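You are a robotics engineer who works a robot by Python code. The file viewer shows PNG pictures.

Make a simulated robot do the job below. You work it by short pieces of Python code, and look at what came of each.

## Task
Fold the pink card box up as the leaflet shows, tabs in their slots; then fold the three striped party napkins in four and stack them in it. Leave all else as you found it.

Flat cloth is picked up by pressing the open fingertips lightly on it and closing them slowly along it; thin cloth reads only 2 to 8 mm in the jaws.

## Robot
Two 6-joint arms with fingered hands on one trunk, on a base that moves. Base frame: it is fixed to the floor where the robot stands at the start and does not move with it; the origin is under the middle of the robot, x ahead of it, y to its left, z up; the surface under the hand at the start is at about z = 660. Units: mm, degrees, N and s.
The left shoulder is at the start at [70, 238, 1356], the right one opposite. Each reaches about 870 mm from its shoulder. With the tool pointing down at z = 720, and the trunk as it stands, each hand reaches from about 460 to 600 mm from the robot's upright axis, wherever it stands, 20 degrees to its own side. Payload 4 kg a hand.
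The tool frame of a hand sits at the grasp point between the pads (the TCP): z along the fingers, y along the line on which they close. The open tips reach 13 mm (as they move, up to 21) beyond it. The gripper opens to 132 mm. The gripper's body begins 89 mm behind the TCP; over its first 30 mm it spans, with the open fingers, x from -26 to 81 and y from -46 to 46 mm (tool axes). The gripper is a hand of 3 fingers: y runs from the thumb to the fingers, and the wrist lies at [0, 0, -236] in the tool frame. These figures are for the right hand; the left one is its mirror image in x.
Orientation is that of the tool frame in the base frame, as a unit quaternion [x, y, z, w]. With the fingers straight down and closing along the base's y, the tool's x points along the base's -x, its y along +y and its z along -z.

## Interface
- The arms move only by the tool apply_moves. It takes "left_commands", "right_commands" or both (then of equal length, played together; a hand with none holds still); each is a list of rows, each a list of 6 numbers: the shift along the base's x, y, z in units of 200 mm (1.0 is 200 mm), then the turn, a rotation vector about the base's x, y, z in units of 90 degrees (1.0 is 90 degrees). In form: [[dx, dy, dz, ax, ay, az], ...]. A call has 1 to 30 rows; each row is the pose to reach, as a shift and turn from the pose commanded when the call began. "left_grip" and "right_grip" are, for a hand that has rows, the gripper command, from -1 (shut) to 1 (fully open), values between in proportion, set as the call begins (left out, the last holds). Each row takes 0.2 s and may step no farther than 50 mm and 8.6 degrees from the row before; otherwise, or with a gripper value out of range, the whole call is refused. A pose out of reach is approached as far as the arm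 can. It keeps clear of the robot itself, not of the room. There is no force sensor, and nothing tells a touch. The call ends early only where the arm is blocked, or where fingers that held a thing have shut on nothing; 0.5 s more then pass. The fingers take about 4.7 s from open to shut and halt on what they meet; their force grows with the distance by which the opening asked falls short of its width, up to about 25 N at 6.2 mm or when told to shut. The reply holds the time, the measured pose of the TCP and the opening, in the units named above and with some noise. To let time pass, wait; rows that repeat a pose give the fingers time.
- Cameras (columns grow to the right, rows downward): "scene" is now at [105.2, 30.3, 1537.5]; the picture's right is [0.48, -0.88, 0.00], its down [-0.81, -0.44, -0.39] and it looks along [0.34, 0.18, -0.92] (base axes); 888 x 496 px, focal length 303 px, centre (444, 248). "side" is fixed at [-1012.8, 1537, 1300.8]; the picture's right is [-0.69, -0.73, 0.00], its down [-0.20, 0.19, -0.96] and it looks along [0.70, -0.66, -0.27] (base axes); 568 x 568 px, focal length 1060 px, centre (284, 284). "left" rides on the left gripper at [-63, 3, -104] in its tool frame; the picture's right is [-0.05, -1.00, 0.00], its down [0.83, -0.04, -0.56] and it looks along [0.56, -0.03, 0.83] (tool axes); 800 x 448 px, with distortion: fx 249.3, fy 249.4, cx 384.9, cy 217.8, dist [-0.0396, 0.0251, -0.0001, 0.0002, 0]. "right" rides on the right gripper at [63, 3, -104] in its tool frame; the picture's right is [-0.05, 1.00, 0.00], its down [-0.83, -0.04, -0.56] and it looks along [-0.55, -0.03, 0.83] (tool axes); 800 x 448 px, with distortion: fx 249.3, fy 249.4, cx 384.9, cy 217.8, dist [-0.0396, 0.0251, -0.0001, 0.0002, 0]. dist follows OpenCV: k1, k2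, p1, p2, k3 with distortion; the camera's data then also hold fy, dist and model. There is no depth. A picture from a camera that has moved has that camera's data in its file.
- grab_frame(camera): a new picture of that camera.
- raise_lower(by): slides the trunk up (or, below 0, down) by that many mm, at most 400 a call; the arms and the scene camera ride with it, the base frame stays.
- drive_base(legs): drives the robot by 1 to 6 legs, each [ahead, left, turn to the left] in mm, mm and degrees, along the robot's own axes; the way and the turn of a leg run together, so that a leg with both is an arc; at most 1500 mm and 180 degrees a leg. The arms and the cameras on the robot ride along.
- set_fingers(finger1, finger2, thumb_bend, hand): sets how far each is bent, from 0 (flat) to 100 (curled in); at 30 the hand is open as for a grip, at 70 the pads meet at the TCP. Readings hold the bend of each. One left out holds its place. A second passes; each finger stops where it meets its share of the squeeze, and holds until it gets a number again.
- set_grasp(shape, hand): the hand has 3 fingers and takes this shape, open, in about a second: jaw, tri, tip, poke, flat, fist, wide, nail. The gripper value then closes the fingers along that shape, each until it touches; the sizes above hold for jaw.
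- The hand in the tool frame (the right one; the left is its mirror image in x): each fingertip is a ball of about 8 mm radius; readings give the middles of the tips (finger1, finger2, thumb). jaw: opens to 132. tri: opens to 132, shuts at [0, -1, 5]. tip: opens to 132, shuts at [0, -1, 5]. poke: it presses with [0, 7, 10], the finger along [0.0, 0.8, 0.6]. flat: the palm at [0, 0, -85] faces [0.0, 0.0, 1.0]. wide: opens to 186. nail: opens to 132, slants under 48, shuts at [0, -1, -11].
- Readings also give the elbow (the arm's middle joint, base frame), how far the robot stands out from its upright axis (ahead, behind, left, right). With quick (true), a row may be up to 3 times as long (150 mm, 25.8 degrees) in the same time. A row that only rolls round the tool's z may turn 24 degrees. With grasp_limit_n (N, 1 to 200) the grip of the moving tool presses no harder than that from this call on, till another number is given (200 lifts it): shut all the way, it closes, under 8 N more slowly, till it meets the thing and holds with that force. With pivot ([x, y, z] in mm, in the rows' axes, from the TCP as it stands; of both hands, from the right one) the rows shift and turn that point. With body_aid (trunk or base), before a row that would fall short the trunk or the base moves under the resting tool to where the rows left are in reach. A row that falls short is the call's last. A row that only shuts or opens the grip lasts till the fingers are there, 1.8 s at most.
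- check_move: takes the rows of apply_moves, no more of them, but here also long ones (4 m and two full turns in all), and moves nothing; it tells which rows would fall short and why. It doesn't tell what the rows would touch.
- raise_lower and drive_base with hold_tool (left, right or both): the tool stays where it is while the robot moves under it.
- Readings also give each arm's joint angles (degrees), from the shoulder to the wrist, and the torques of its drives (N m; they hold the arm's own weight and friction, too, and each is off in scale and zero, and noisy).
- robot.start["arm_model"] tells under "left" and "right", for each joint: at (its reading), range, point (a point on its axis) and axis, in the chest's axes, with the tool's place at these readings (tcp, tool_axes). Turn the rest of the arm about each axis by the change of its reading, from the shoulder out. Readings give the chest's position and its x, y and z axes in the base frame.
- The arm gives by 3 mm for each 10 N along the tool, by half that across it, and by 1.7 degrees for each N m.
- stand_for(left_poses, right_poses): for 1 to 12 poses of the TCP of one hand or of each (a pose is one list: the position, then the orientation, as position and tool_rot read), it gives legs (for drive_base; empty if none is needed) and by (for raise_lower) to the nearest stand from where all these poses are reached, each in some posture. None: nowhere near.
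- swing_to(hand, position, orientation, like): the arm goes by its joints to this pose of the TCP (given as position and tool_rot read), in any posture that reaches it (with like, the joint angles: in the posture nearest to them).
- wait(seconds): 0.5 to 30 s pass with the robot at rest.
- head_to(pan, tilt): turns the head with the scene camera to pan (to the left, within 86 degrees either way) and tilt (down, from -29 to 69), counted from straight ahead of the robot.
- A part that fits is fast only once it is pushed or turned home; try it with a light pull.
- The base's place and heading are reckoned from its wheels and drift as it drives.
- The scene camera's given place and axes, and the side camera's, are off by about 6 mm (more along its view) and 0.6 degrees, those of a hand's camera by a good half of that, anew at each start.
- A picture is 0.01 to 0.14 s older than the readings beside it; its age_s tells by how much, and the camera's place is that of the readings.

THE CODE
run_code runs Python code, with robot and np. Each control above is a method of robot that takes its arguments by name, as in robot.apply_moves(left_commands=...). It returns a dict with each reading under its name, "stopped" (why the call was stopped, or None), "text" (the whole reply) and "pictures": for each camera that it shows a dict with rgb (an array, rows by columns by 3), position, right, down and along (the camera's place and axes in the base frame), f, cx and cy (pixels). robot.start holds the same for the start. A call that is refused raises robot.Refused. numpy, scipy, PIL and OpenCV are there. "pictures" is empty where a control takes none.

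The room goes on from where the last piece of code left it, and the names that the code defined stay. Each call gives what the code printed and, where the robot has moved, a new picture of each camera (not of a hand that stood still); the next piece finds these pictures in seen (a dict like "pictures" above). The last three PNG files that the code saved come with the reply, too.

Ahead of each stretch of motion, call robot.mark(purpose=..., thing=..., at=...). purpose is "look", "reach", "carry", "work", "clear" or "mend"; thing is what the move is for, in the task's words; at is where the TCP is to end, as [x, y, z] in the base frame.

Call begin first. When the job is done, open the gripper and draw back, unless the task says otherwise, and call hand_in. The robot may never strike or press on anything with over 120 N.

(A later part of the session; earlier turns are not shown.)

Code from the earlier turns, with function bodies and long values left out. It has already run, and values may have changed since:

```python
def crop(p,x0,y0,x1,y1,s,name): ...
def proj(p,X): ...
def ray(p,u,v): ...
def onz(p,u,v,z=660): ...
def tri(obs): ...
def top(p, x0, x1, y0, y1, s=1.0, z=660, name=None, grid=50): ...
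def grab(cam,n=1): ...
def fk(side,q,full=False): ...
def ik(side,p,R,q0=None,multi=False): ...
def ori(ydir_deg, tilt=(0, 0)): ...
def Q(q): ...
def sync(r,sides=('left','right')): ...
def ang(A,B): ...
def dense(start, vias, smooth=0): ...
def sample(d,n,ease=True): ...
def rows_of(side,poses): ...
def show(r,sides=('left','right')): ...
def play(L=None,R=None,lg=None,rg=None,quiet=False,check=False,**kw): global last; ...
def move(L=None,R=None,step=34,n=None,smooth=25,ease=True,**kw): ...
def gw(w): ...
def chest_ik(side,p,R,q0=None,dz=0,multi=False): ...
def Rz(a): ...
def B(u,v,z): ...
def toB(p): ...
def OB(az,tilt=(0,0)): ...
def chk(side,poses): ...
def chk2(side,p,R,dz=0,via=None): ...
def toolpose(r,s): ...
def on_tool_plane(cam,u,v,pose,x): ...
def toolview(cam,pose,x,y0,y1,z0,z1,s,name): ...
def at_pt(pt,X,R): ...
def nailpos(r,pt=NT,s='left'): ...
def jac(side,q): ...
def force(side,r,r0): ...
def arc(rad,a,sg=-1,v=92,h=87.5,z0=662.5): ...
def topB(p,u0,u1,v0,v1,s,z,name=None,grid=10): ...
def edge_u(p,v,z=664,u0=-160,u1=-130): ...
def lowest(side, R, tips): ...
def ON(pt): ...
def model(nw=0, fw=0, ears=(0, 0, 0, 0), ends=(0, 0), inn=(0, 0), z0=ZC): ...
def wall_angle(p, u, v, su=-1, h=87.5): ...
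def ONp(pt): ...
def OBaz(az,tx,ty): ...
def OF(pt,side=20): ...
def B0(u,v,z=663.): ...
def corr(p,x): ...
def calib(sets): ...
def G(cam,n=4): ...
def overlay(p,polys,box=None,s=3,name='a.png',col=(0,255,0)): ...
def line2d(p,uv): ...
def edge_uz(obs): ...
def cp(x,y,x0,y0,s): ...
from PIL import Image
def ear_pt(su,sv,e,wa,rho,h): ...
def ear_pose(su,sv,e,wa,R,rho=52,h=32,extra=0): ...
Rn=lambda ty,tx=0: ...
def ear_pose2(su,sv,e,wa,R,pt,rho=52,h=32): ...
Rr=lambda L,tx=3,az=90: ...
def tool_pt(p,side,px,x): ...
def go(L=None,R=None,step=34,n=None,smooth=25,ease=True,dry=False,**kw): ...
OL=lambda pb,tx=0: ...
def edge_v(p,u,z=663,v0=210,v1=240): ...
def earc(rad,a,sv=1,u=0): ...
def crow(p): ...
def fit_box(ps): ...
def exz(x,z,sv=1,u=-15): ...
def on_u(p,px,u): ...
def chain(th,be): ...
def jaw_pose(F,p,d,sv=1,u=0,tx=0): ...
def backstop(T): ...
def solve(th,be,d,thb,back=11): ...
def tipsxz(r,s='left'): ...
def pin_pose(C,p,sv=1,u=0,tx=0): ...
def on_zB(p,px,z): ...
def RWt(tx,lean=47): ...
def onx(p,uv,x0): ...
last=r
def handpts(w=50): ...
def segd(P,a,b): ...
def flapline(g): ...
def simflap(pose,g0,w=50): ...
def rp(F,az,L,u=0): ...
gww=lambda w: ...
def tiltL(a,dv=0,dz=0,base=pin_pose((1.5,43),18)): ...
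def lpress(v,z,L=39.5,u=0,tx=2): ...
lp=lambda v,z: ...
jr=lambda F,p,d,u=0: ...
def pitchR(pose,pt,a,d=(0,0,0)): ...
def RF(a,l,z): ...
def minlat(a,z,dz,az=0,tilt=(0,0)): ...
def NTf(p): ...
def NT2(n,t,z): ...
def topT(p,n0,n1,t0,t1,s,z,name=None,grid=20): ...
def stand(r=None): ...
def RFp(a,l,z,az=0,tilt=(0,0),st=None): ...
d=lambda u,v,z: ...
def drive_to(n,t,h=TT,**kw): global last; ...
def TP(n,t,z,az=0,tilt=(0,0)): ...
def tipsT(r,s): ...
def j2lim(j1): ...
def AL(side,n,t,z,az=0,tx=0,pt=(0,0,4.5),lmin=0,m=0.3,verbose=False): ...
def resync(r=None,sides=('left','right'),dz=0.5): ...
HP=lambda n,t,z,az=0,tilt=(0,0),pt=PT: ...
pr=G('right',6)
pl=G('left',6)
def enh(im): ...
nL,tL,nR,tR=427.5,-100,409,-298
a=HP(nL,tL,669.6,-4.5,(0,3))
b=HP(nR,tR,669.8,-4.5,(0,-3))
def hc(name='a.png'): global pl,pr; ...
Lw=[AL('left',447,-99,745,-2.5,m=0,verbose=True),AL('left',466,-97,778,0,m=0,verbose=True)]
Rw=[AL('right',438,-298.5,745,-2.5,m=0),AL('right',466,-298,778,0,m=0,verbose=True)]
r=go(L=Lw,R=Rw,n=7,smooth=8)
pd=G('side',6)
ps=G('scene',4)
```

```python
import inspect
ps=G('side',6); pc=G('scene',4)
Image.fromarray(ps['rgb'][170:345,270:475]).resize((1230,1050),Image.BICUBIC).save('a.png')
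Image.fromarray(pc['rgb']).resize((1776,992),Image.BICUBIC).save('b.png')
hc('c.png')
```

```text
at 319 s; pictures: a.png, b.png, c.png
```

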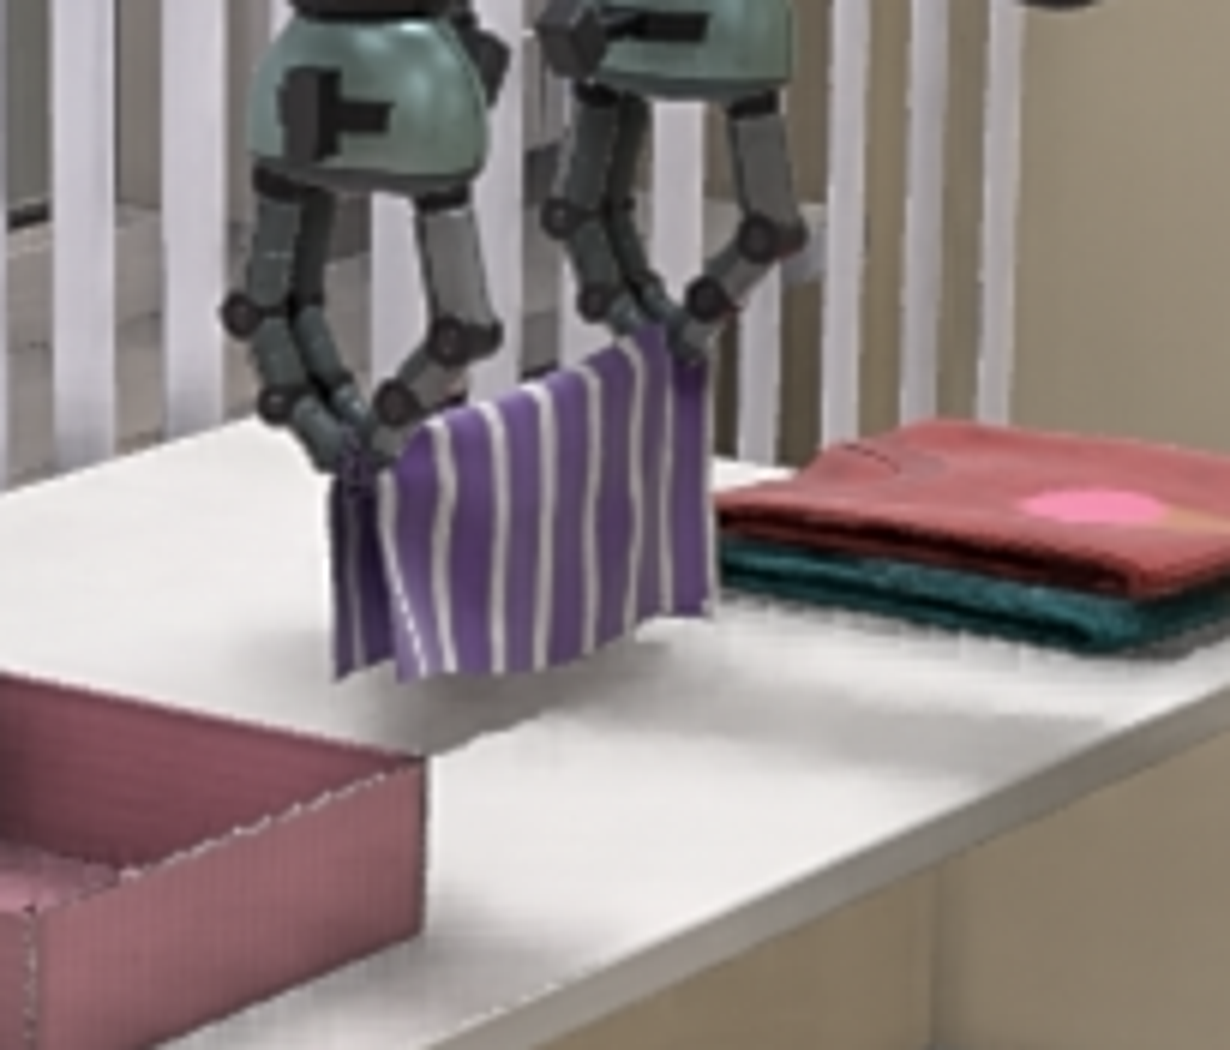

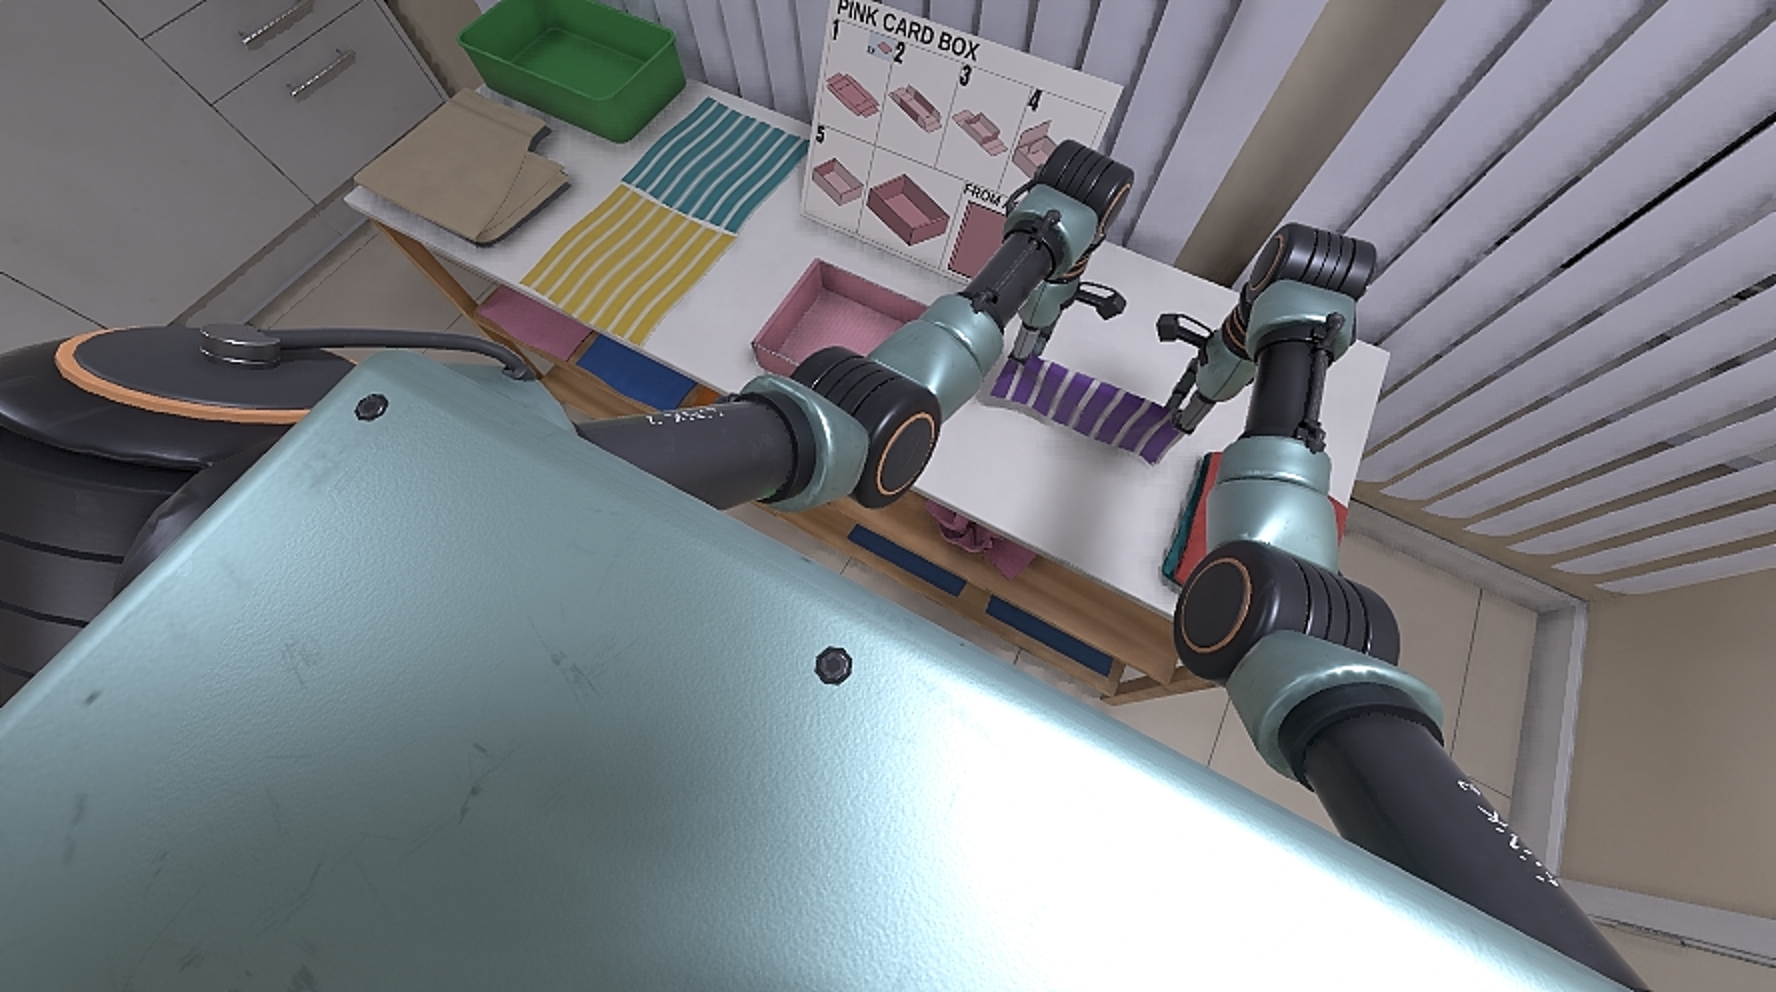

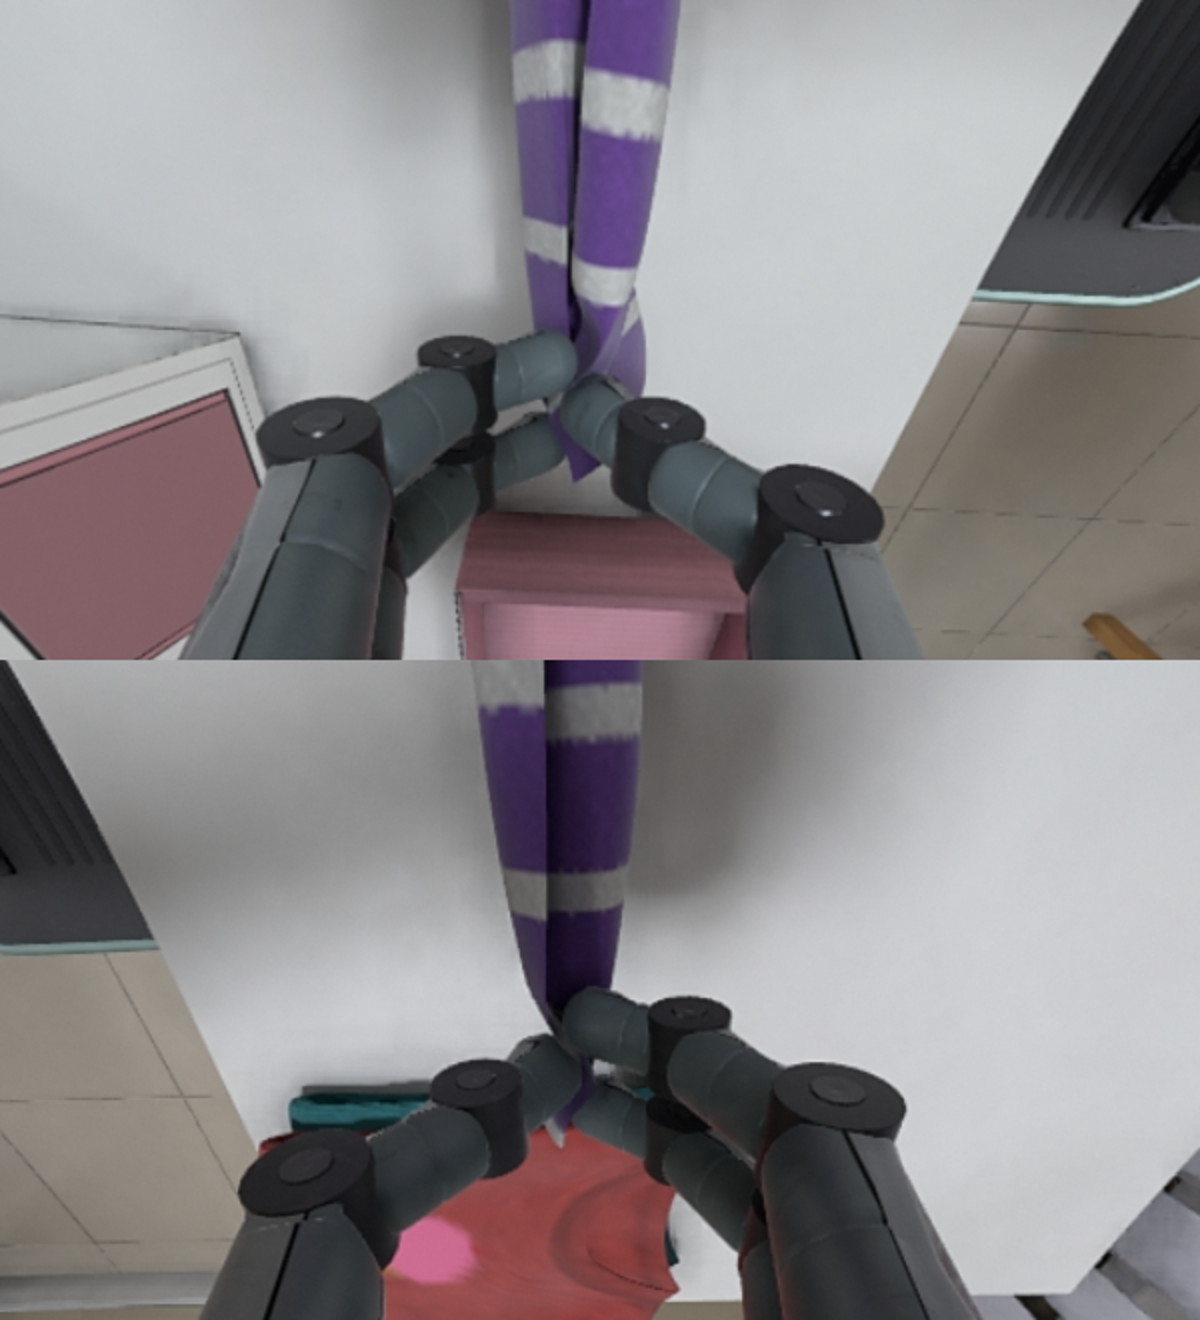

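```python
for n_,z_,tx in [(455,755,-2),(425,725,-8),(395,698,-13),(365,680,-16),(355,676,-16),(355,676,-8),(355,676,0),(375,676,-15)]:
    AL('left',n_,-97,z_,tx=tx,verbose=True); AL('right',n_,-298,z_,tx=tx,verbose=True)
print(last['text'] if 'text' in last else '')
```

```text
left (455, -97, 755) lean 6.0 [ 35. -13.   0.  57.  -5. -90.   7.] e 0.0
right (455, -298, 755) lean 4.0 [ 35. -13.   0.  58.  -7. -91.   7.] e 0.0
left (425, -97, 725) lean 17.0 [ 22.  -9.   0.  71.   8. -85.   2.] e 0.0
right (425, -298, 725) lean 14.0 [ 22. -10.   0.  72.   5. -85.   3.] e 0.0
left (395, -97, 698) lean 20.0 [ 12.  -8.   0.  78.  12. -78.  -1.] e 0.0
right (395, -298, 698) lean 18.0 [ 12.  -8.   0.  80.  10. -78.   0.] e 0.0
left (365, -97, 680) lean 21.0 [  5.  -8.   0.  84.  13. -73.  -3.] e 0.0
right (365, -298, 680) lean 19.0 [  4.  -8.   0.  85.  11. -73.  -2.] e 0.0
left (355, -97, 676) lean 21.0 [  3.  -9.   0.  85.  13. -73.  -3.] e 0.0
right (355, -298, 676) lean 19.0 [  3.  -9.   0.  86.  11. -73.  -2.] e 0.0
left (355, -97, 676) lean 20.0 [  9.  -8.   0.  80.  12. -80.  -1.] e 0.0
right (355, -298, 676) lean 18.0 [  8.  -8.   0.  81.  10. -81.   0.] e 0.0
left (355, -97, 676) lean 18.0 [ 15.  -9.   0.  72.  10. -87.   1.] e 0.0
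right (355, -298, 676) lean 16.0 [ 15.  -9.   0.  73.   8. -87.   2.] e 0.0
left (375, -97, 676) lean 20.0 [  8.  -9.   0.  80.  12. -73.  -2.] e 0.0
right (375, -298, 676) lean 18.0 [  7.  -9.   0.  81.  10. -73.  -1.] e 0.0
clock: 318.8
left_position: [474.8, -28.7, 782.0]
left_tool_rot: [0.651, 0.759, 0.001, 0.003]
left_width: 5.4
left_shape: jaw
left_bend: [71.0, 70.0, 71.0]
left_fingertips: [[-12.1, 7.2, 4.0], [12.5, 8.2, 3.6], [-0.4, -6.0, 1.8]]
left_joint angles: [40.2, -15.6, 0.0, 52.6, -11.8, -93.3, 9.4]
left_joint torques: [18.95, -3.21, 0.53, 3.89, 0.07, -0.01, 0.02]
left_elbow: [154.0, -19.0, 1029.0]
right_position: [505.0, -226.9, 784.4]
right_tool_rot: [0.652, 0.758, 0.005, -0.006]
right_width: 4.3
right_shape: wide
right_bend: [71.0, 71.0, 71.0]
right_fingertips: [[11.6, 7.3, 4.9], [-12.5, 7.8, 2.9], [0.2, -5.4, 2.5]]
right_joint angles: [39.6, -13.9, 0.0, 54.6, -9.9, -94.6, 8.3]
right_joint torques: [13.75, -3.03, 0.07, 6.08, -0.02, -0.01, -0.04]
right_elbow: [201.0, -328.0, 1025.0]
left joints allow a turn about the tool's z of: [180.0, -160.0]
right joints allow a turn about the tool's z of: [160.0, -180.0]
trunk travel left (down, up): [-692.0, 248.0]
robot x, y, heading: [-114.5, -213.1, 8.8]
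stands out: [660.0, 250.0, 300.0, 300.0]
chest position: [-107.8, -213.0, 1245.6]
chest axes: [[0.9883, 0.1525, -0.0032], [-0.1525, 0.9883, 0.0], [0.0032, 0.0005, 1.0]]
head pan, tilt: [28.5, 67.2]
at 319 s; pictures: none, as the robot has not moved
```

```python
for n_,z_,tx in [(520,780,-8),(560,778,-15),(575,778,-18),(555,752,-16),(525,722,-16),(495,697,-16),(465,680,-16),(455,676,-16),(455,676,-10),(470,676,-15)]:
    AL('left',n_,-97,z_,tx=tx,verbose=True); AL('right',n_,-298,z_,tx=tx,verbose=True)
```

```text
left (520, -97, 780) lean 0.0 [ 48. -14.   0.  40. -11. -80.  11.] e 0.0
right (520, -298, 780) lean 0.0 [ 46. -13.   0.  42. -11. -81.  10.] e 0.0
left (560, -97, 778) lean 0.0 [ 53. -13.   0.  28. -11. -67.  12.] e 0.0
right (560, -298, 778) lean 0.0 [ 51. -13.   0.  32. -11. -69.  12.] e 0.0
left (575, -97, 778) lean 0.0 [ 56. -13.   0.  23. -12. -62.  13.] e 0.0
right (575, -298, 778) lean 0.0 [ 53. -12.   0.  28. -11. -64.  13.] e 0.0
left (555, -97, 752) lean 0.0 [ 52. -13.   0.  25. -12. -62.  13.] e 0.0
right (555, -298, 752) lean 0.0 [ 50. -12.   0.  29. -12. -64.  12.] e 0.0
left (525, -97, 722) lean 0.0 [ 42. -14.   0.  38. -14. -65.  12.] e 0.0
right (525, -298, 722) lean 0.0 [ 41. -13.   0.  40. -13. -66.  11.] e 0.0
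left (495, -97, 697) lean 6.0 [ 33. -12.   0.  49.  -6. -66.   7.] e 0.0
right (495, -298, 697) lean 4.0 [ 32. -12.   0.  50.  -9. -66.   8.] e 0.0
left (465, -97, 680) lean 13.0 [ 25. -10.   0.  57.   4. -66.   2.] e 0.0
right (465, -298, 680) lean 11.0 [ 25. -10.   0.  59.   1. -67.   3.] e 0.0
left (455, -97, 676) lean 14.0 [ 23. -10.   0.  60.   5. -66.   1.] e 0.0
right (455, -298, 676) lean 12.0 [ 23. -10.   0.  61.   2. -67.   2.] e 0.0
left (455, -97, 676) lean 9.0 [ 29. -11.   0.  52.  -2. -71.   5.] e 0.0
right (455, -298, 676) lean 7.0 [ 29. -11.   0.  53.  -4. -71.   6.] e 0.0
left (470, -97, 676) lean 10.0 [ 28. -11.   0.  53.  -1. -65.   4.] e 0.0
right (470, -298, 676) lean 8.0 [ 27. -11.   0.  54.  -3. -66.   5.] e 0.0
at 319 s; pictures: none, as the robot has not moved
```

```python
def LR(n_,z_,tx,lean,tl=-97,tr=-298):
    return HP(n_,tl,z_,0,(tx,lean)), HP(n_,tr,z_,0,(tx,-lean))
W=[(535,781,-9,0),(574,776,-15,0),(556,750,-15,0),(526,722,-15,1),(496,697,-15,6),(468,679,-14,12),(461,675.5,-14,13)]
L=[LR(*w)[0] for w in W]; R=[LR(*w)[1] for w in W]
go(L,R,n=20,smooth=14,dry=True)
robot.mark(purpose='work',thing='purple striped napkin: first fold',at=list(map(float,R[-1][0])))
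r=go(L,R,n=20,smooth=14)
print(tipsT(r,'left'),tipsT(r,'right'))
ps=G('side',6)
Image.fromarray(ps['rgb'][170:345,250:455]).resize((1230,1050),Image.BICUBIC).save('a.png')
hc('c.png')
```

```text
Traceback (most recent call last):
  File "code179", line 5, in <module>
    go(L,R,n=20,smooth=14,dry=True)
    ~~^^^^^^^^^^^^^^^^^^^^^^^^^^^^^
  File "code76", line 11, in go
    if 'short' in t: raise RuntimeError('not moved: '+t.split('\n')[0])
                     ^^^^^^^^^^^^^^^^^^^^^^^^^^^^^^^^^^^^^^^^^^^^^^^^^^
RuntimeError: not moved: left hand would fall short: row 9 (row 9: the arm is stretched; short by 9.0 mm and 1.0 degrees; another posture of the arm reaches the last pose; with body_aid the robot looks for a place from which the rows are in reach)
at 319 s; pictures: scene, side
```

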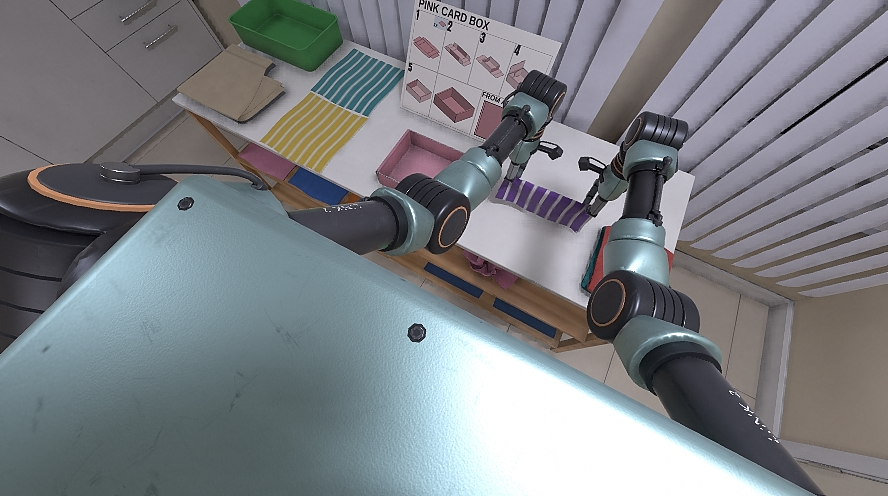

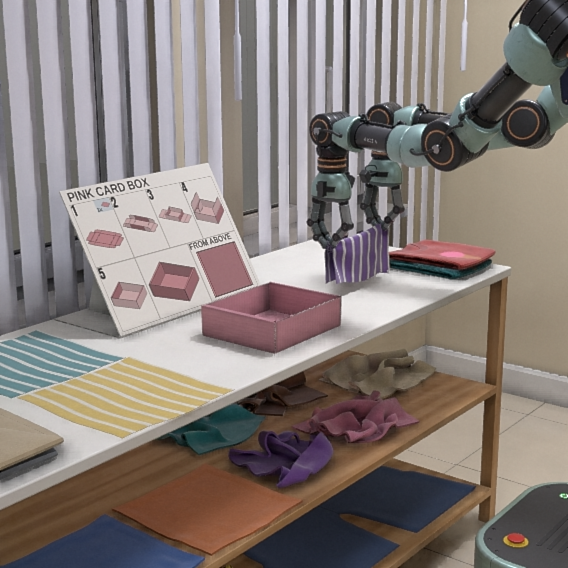

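```python
W=[(525,781,-10,0),(560,776,-18,0),(542,750,-18,0),(512,722,-17,4),(483,697,-16,9),(457,679,-14,13),(450,675.5,-13,14)]
L=[LR(*w)[0] for w in W]; R=[LR(*w)[1] for w in W]
go(L,R,n=20,smooth=14,dry=True)
robot.mark(purpose='work',thing='purple striped napkin: first fold',at=list(map(float,R[-1][0])))
r=go(L,R,n=20,smooth=14)
print(tipsT(r,'left'),tipsT(r,'right'))
ps=G('side',6)
Image.fromarray(ps['rgb'][170:345,250:455]).resize((1230,1050),Image.BICUBIC).save('a.png')
hc('c.png')
```

```text
in reach, 20 rows
left [457.2, -29.8, 679.8] err [-1.  -0.5  0. ] 0.3deg w 5.4 q [24.1, -9.6, 0.0, 59.0, 5.0, -69.4, 1.6] tq [15.69, -2.31, 0.43, 3.83, 0.15, 0.06, -0.02] tips [[-12.1, 7.2, 4.0], [12.5, 8.2, 3.6], [-0.4, -6.0, 1.8]]
right [487.7, -230.3, 682.0] err [-0.2 -0.   2.2] 0.7deg w 4.1 q [23.4, -8.1, 0.0, 60.7, 6.9, -70.3, 0.9] tq [10.87, -2.12, 0.04, 6.37, 0.26, 0.28, -0.07] tips [[11.8, 8.1, 3.8], [-12.5, 7.8, 2.9], [0.2, -5.4, 2.5]]
chest [-108.3, -213.1, 1245.6] t 323.7
[[455.6, -108.7, 680.6], [457.0, -84.8, 675.2], [442.5, -97.3, 676.9]] [[457.2, -286.9, 683.2], [457.5, -310.6, 677.9], [444.1, -298.1, 678.5]]
at 324 s; pictures: scene, right, left, side, a.png, c.png
```

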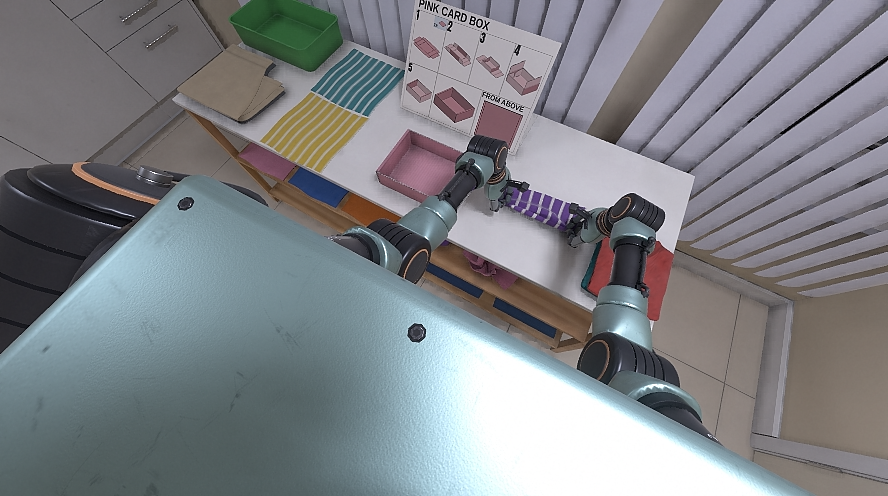

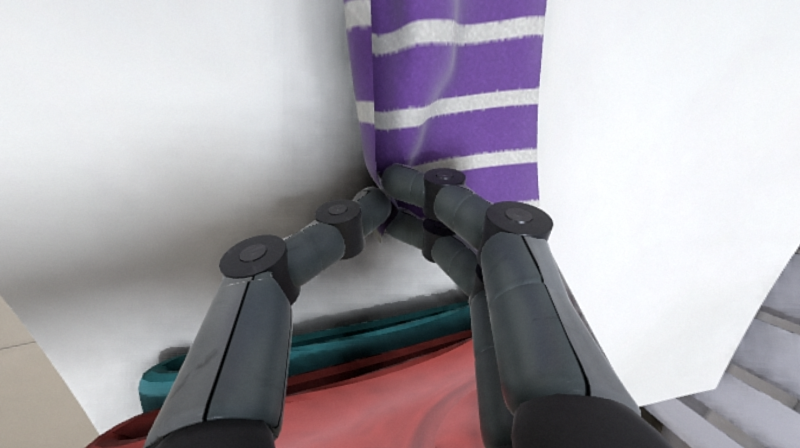

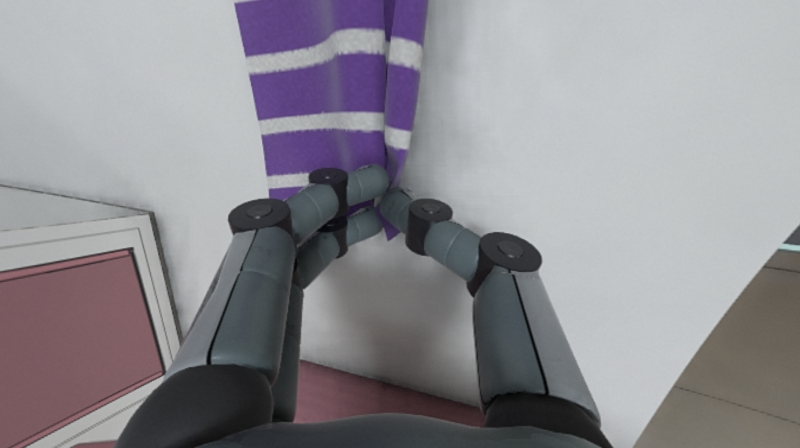

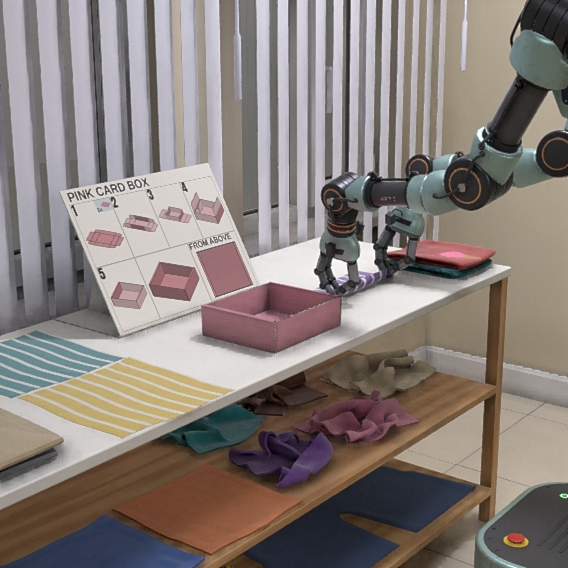

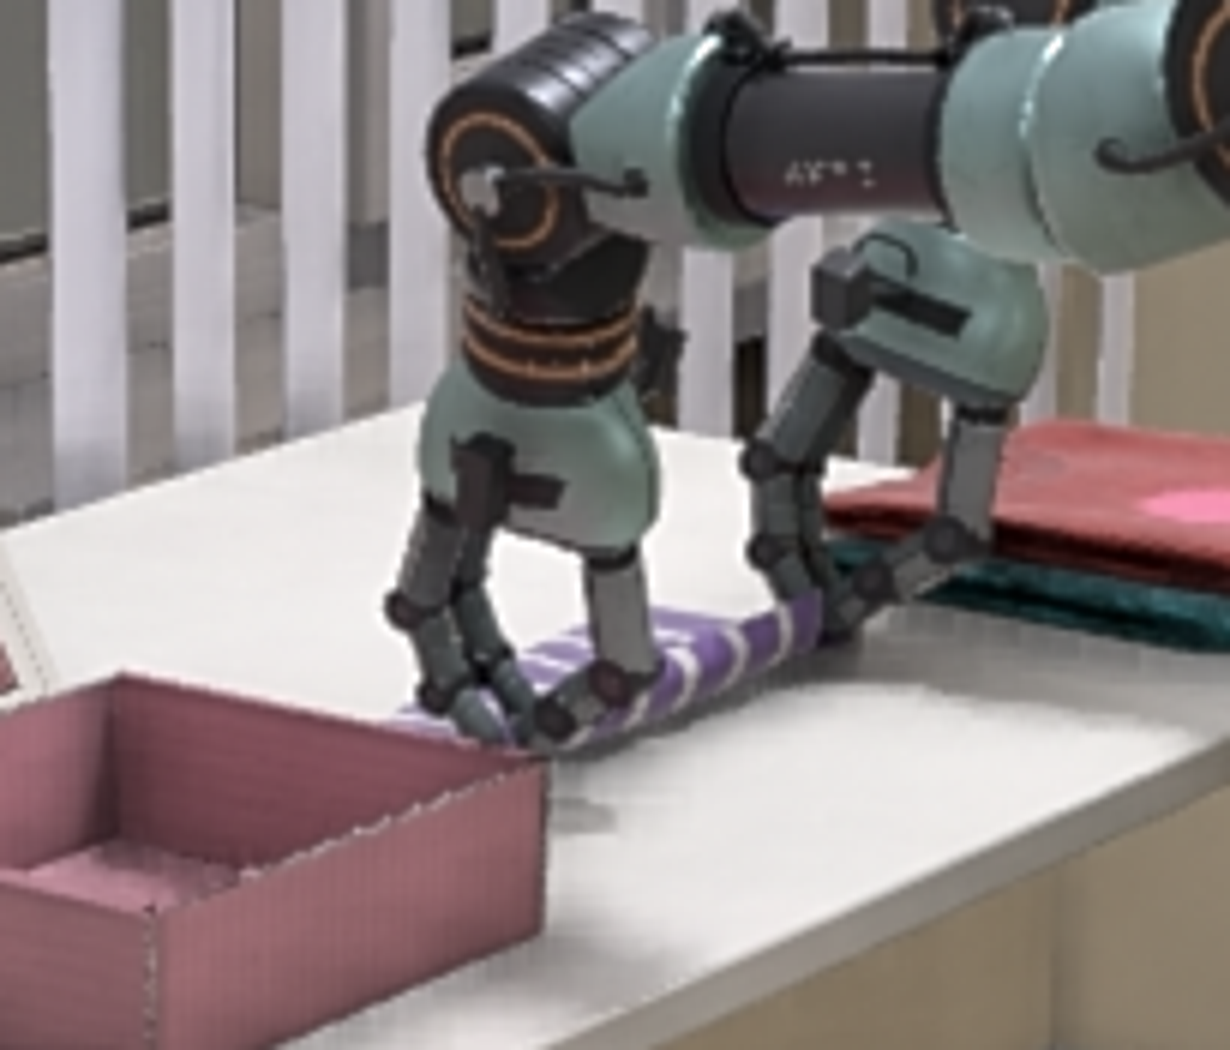

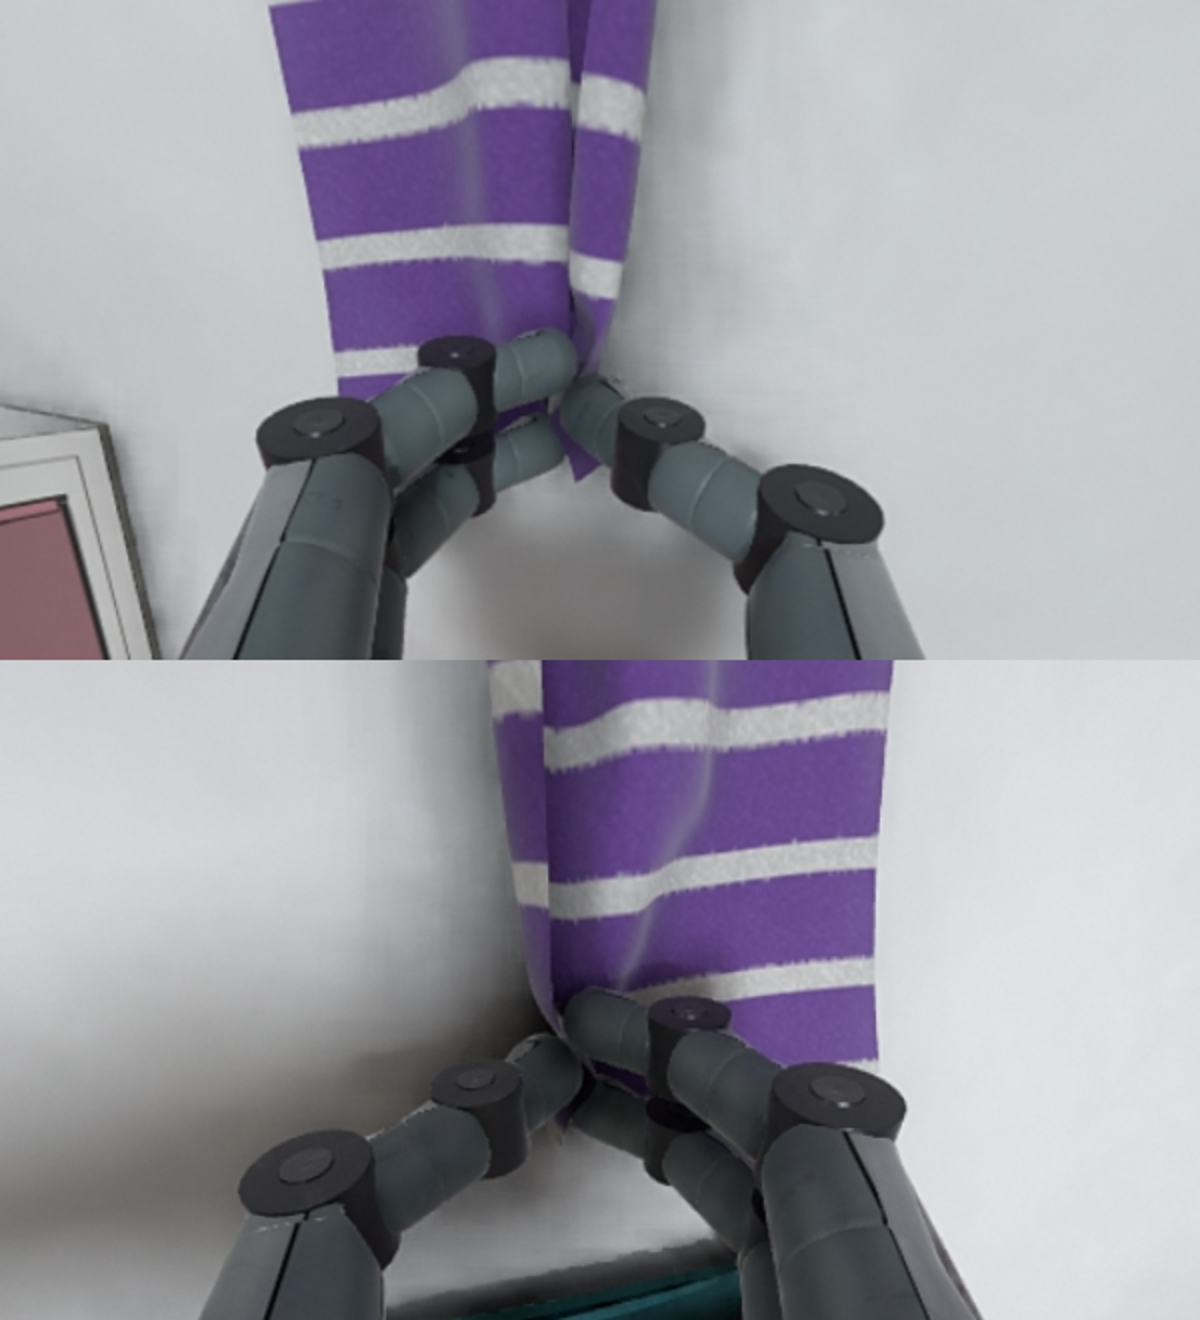

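```python
W1=[(449.5,676.5,-13,14),(448.5,678.5,-13,14),(447.5,681,-13,14),(446.5,684,-12.5,14),(446,688,-12,13.5),(446,695,-11,13),(448,707,-9,12),(451,724,-6.5,10.5),(455,742,-4,9),(459,758,-2,7),(462,769,-0.7,6),(463,773,0,5.5)]
L=[LR(*w)[0] for w in W1]; R=[LR(*w)[1] for w in W1]
play(L,R,check=True)
robot.mark(purpose='clear',thing='purple striped napkin',at=list(map(float,R[-1][0])))
r=play(L,R,lg=gw(56),rg=gww(56))
ps=G('side',6)
Image.fromarray(ps['rgb'][170:345,250:455]).resize((1230,1050),Image.BICUBIC).save('a.png')
hc('c.png')
```

```text
every row is in reach
left fingertips at the last pose, as now bent (base frame): [[482.0, -39.0, 774.0], [478.0, -16.0, 773.0], [466.0, -29.0, 775.0]]
right fingertips at the last pose, as now bent (base frame): [[508.0, -215.0, 777.0], [511.0, -238.0, 775.0], [497.0, -228.0, 778.0]]
left [471.6, -28.4, 777.7] err [-0.5 -0.5  0.2] 0.6deg w 55.6 q [38.2, -13.3, 0.0, 55.7, -5.0, -93.3, 7.9] tq [18.64, -3.71, 0.41, 3.83, 0.04, -0.08, 0.02] tips [[-11.3, 35.8, 6.0], [12.2, 35.8, 6.3], [0.4, -37.0, 4.6]]
right [501.5, -227.9, 779.1] err [-0.1 -0.3  1.6] 0.9deg w 55.6 q [37.5, -11.6, 0.0, 57.5, -3.0, -94.4, 7.0] tq [13.67, -3.02, -0.03, 5.91, 0.16, 0.07, -0.06] tips [[12.2, 36.2, 4.9], [-11.8, 36.3, 4.5], [0.4, -37.0, 4.3]]
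chest [-107.6, -213.0, 1245.6] t 326.4
at 326 s; pictures: scene, right, left, side, a.png, c.png
```

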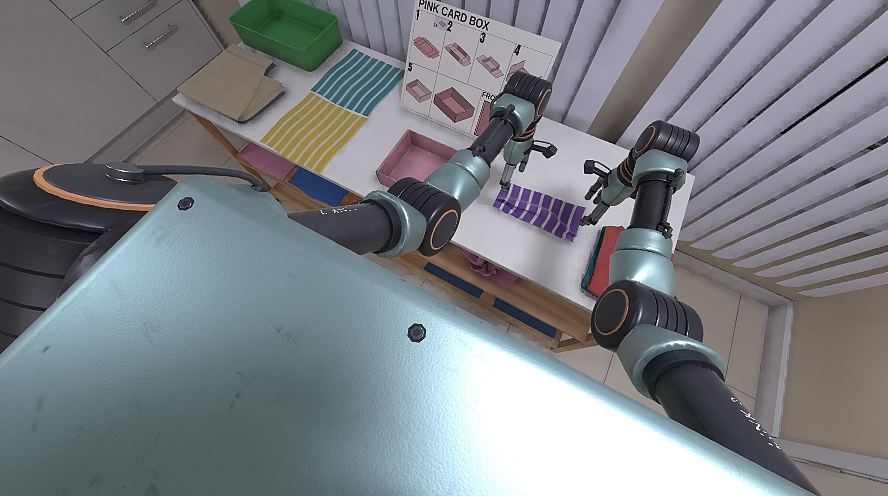

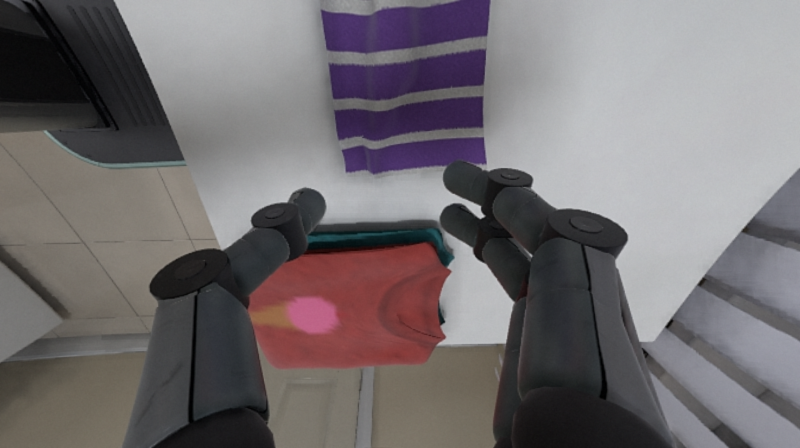

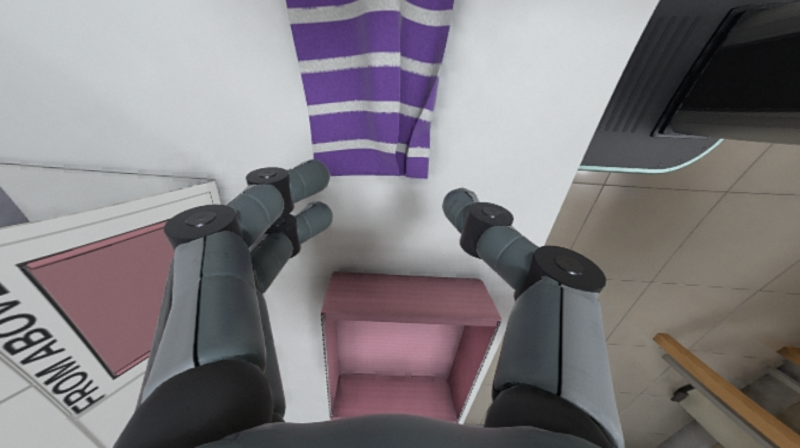

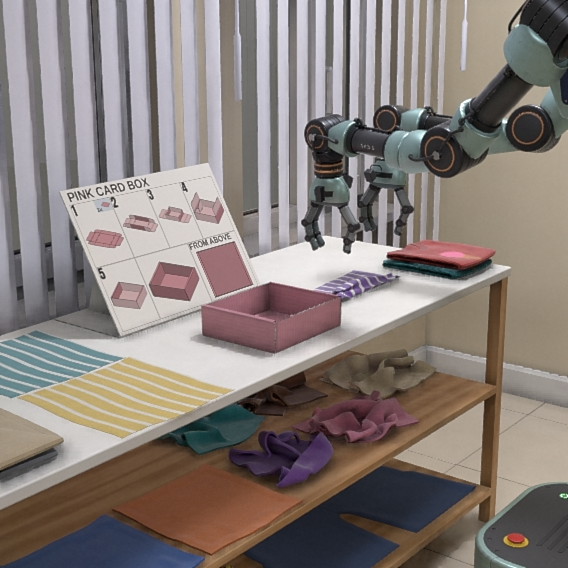

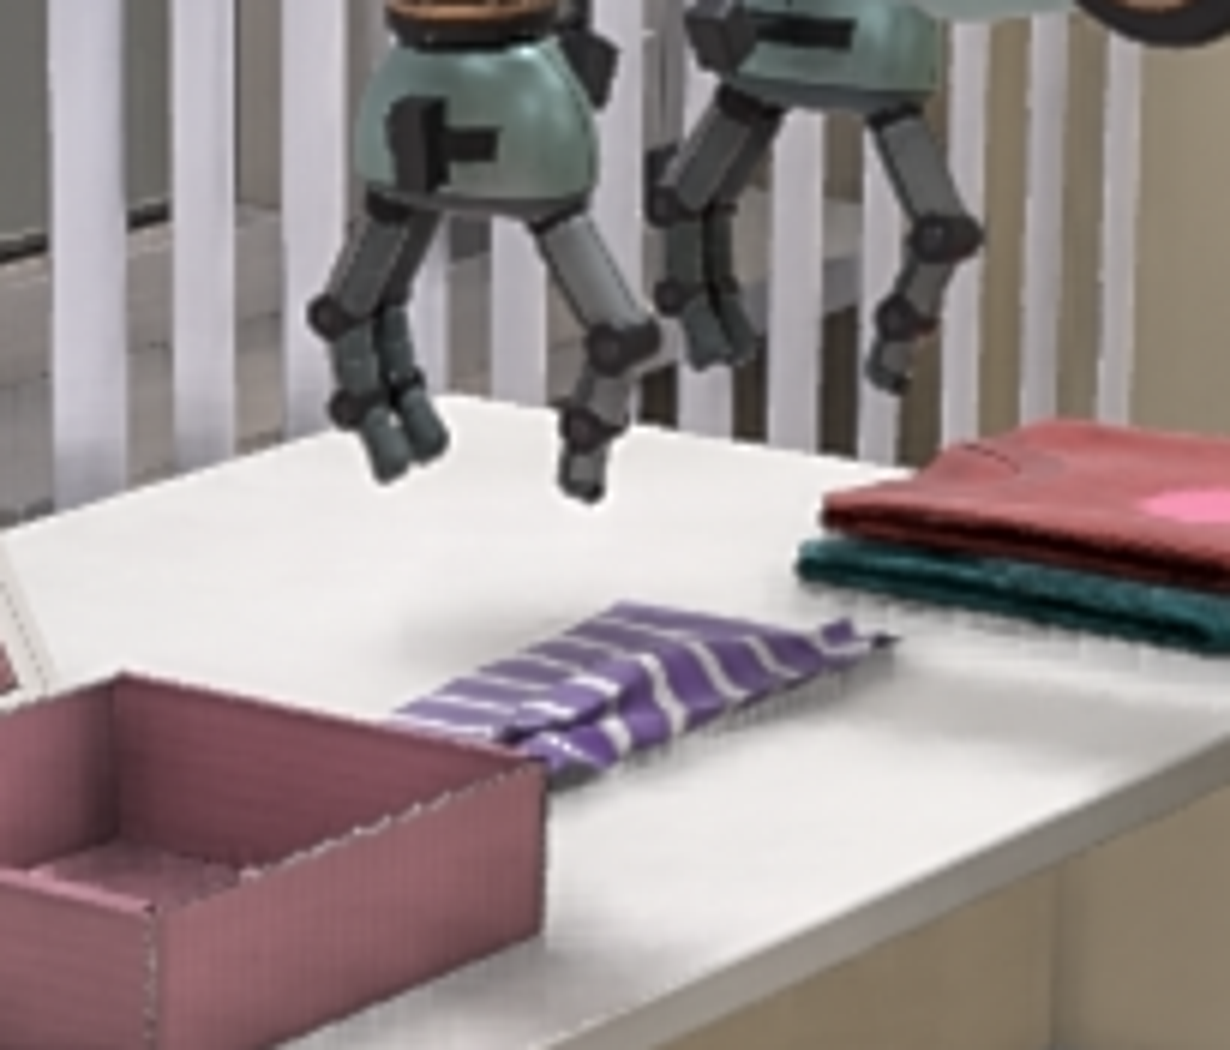

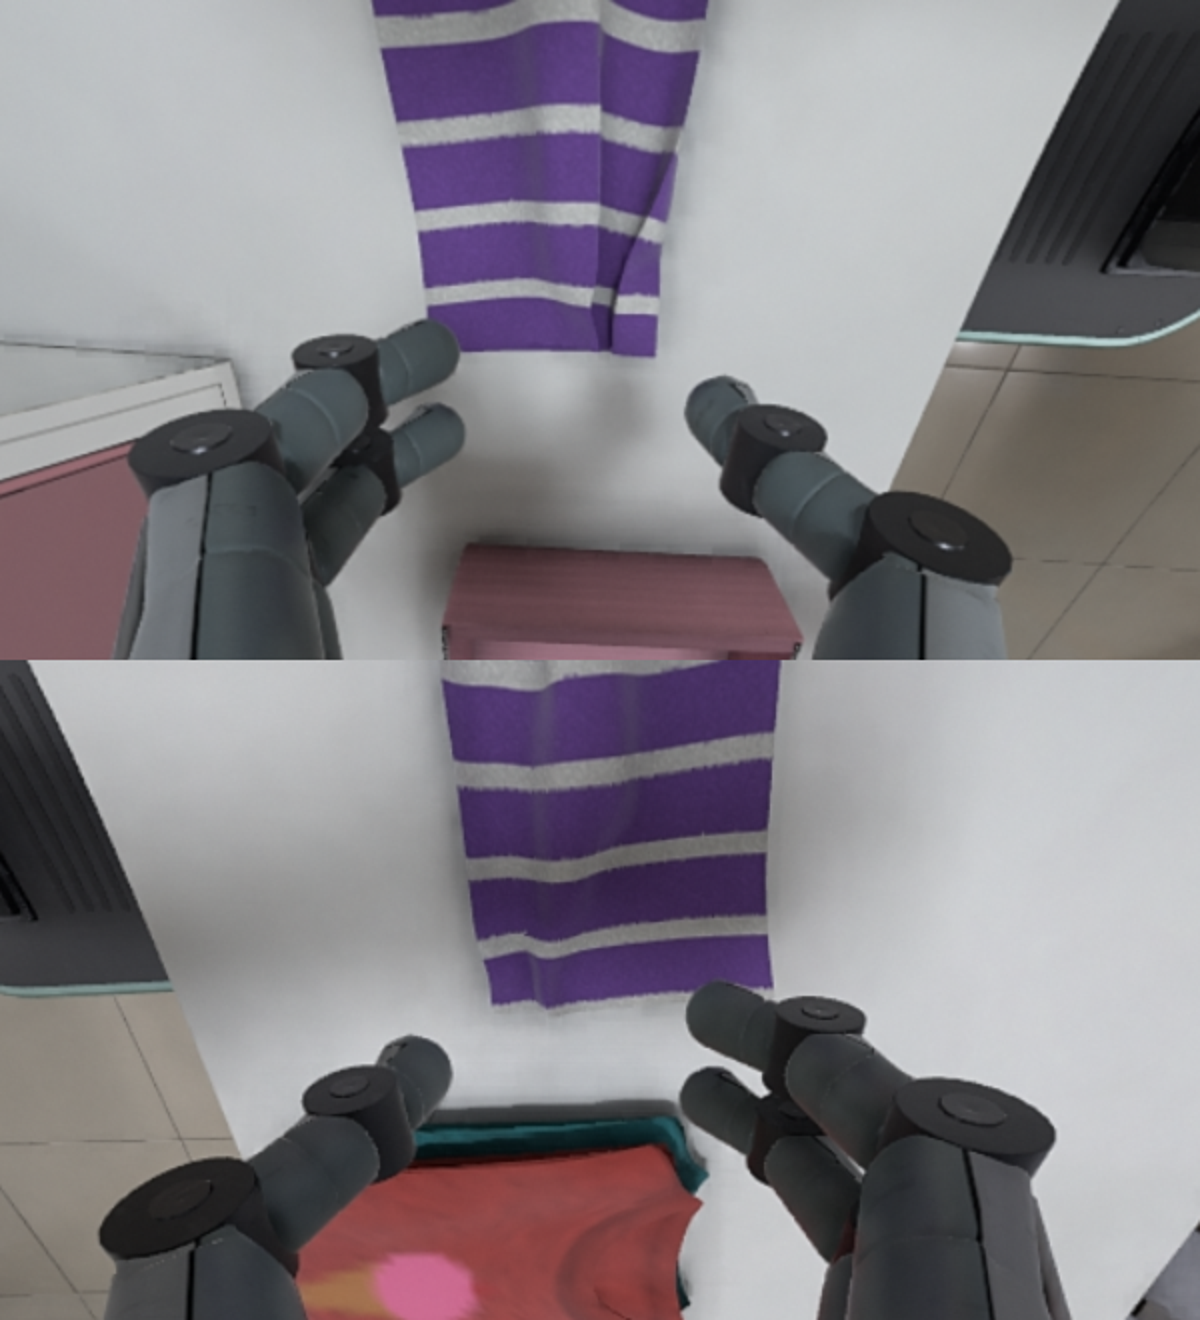

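```python
pc=G('scene',6)
A=topT(pl,400,580,-350,-40,4,667,None,20); Bq=topT(pr,400,580,-350,-40,4,667,None,20); C=topT(pc,400,580,-350,-40,4,667,None,20)
print(type(A))
def asim(x): return x if isinstance(x,Image.Image) else Image.fromarray(x)
ims=[asim(x) for x in (A,Bq,C)]; print(ims[0].size)
Image.fromarray(np.vstack([np.array(i) for i in ims[:2]])).save('a.png'); ims[2].save('b.png')
Image.fromarray(pl['rgb'][0:200,270:490]).resize((1100,1000),Image.BICUBIC).save('c.png')
```

```text
<class 'numpy.ndarray'>
(1240, 720)
at 326 s; pictures: a.png, b.png, c.png
```

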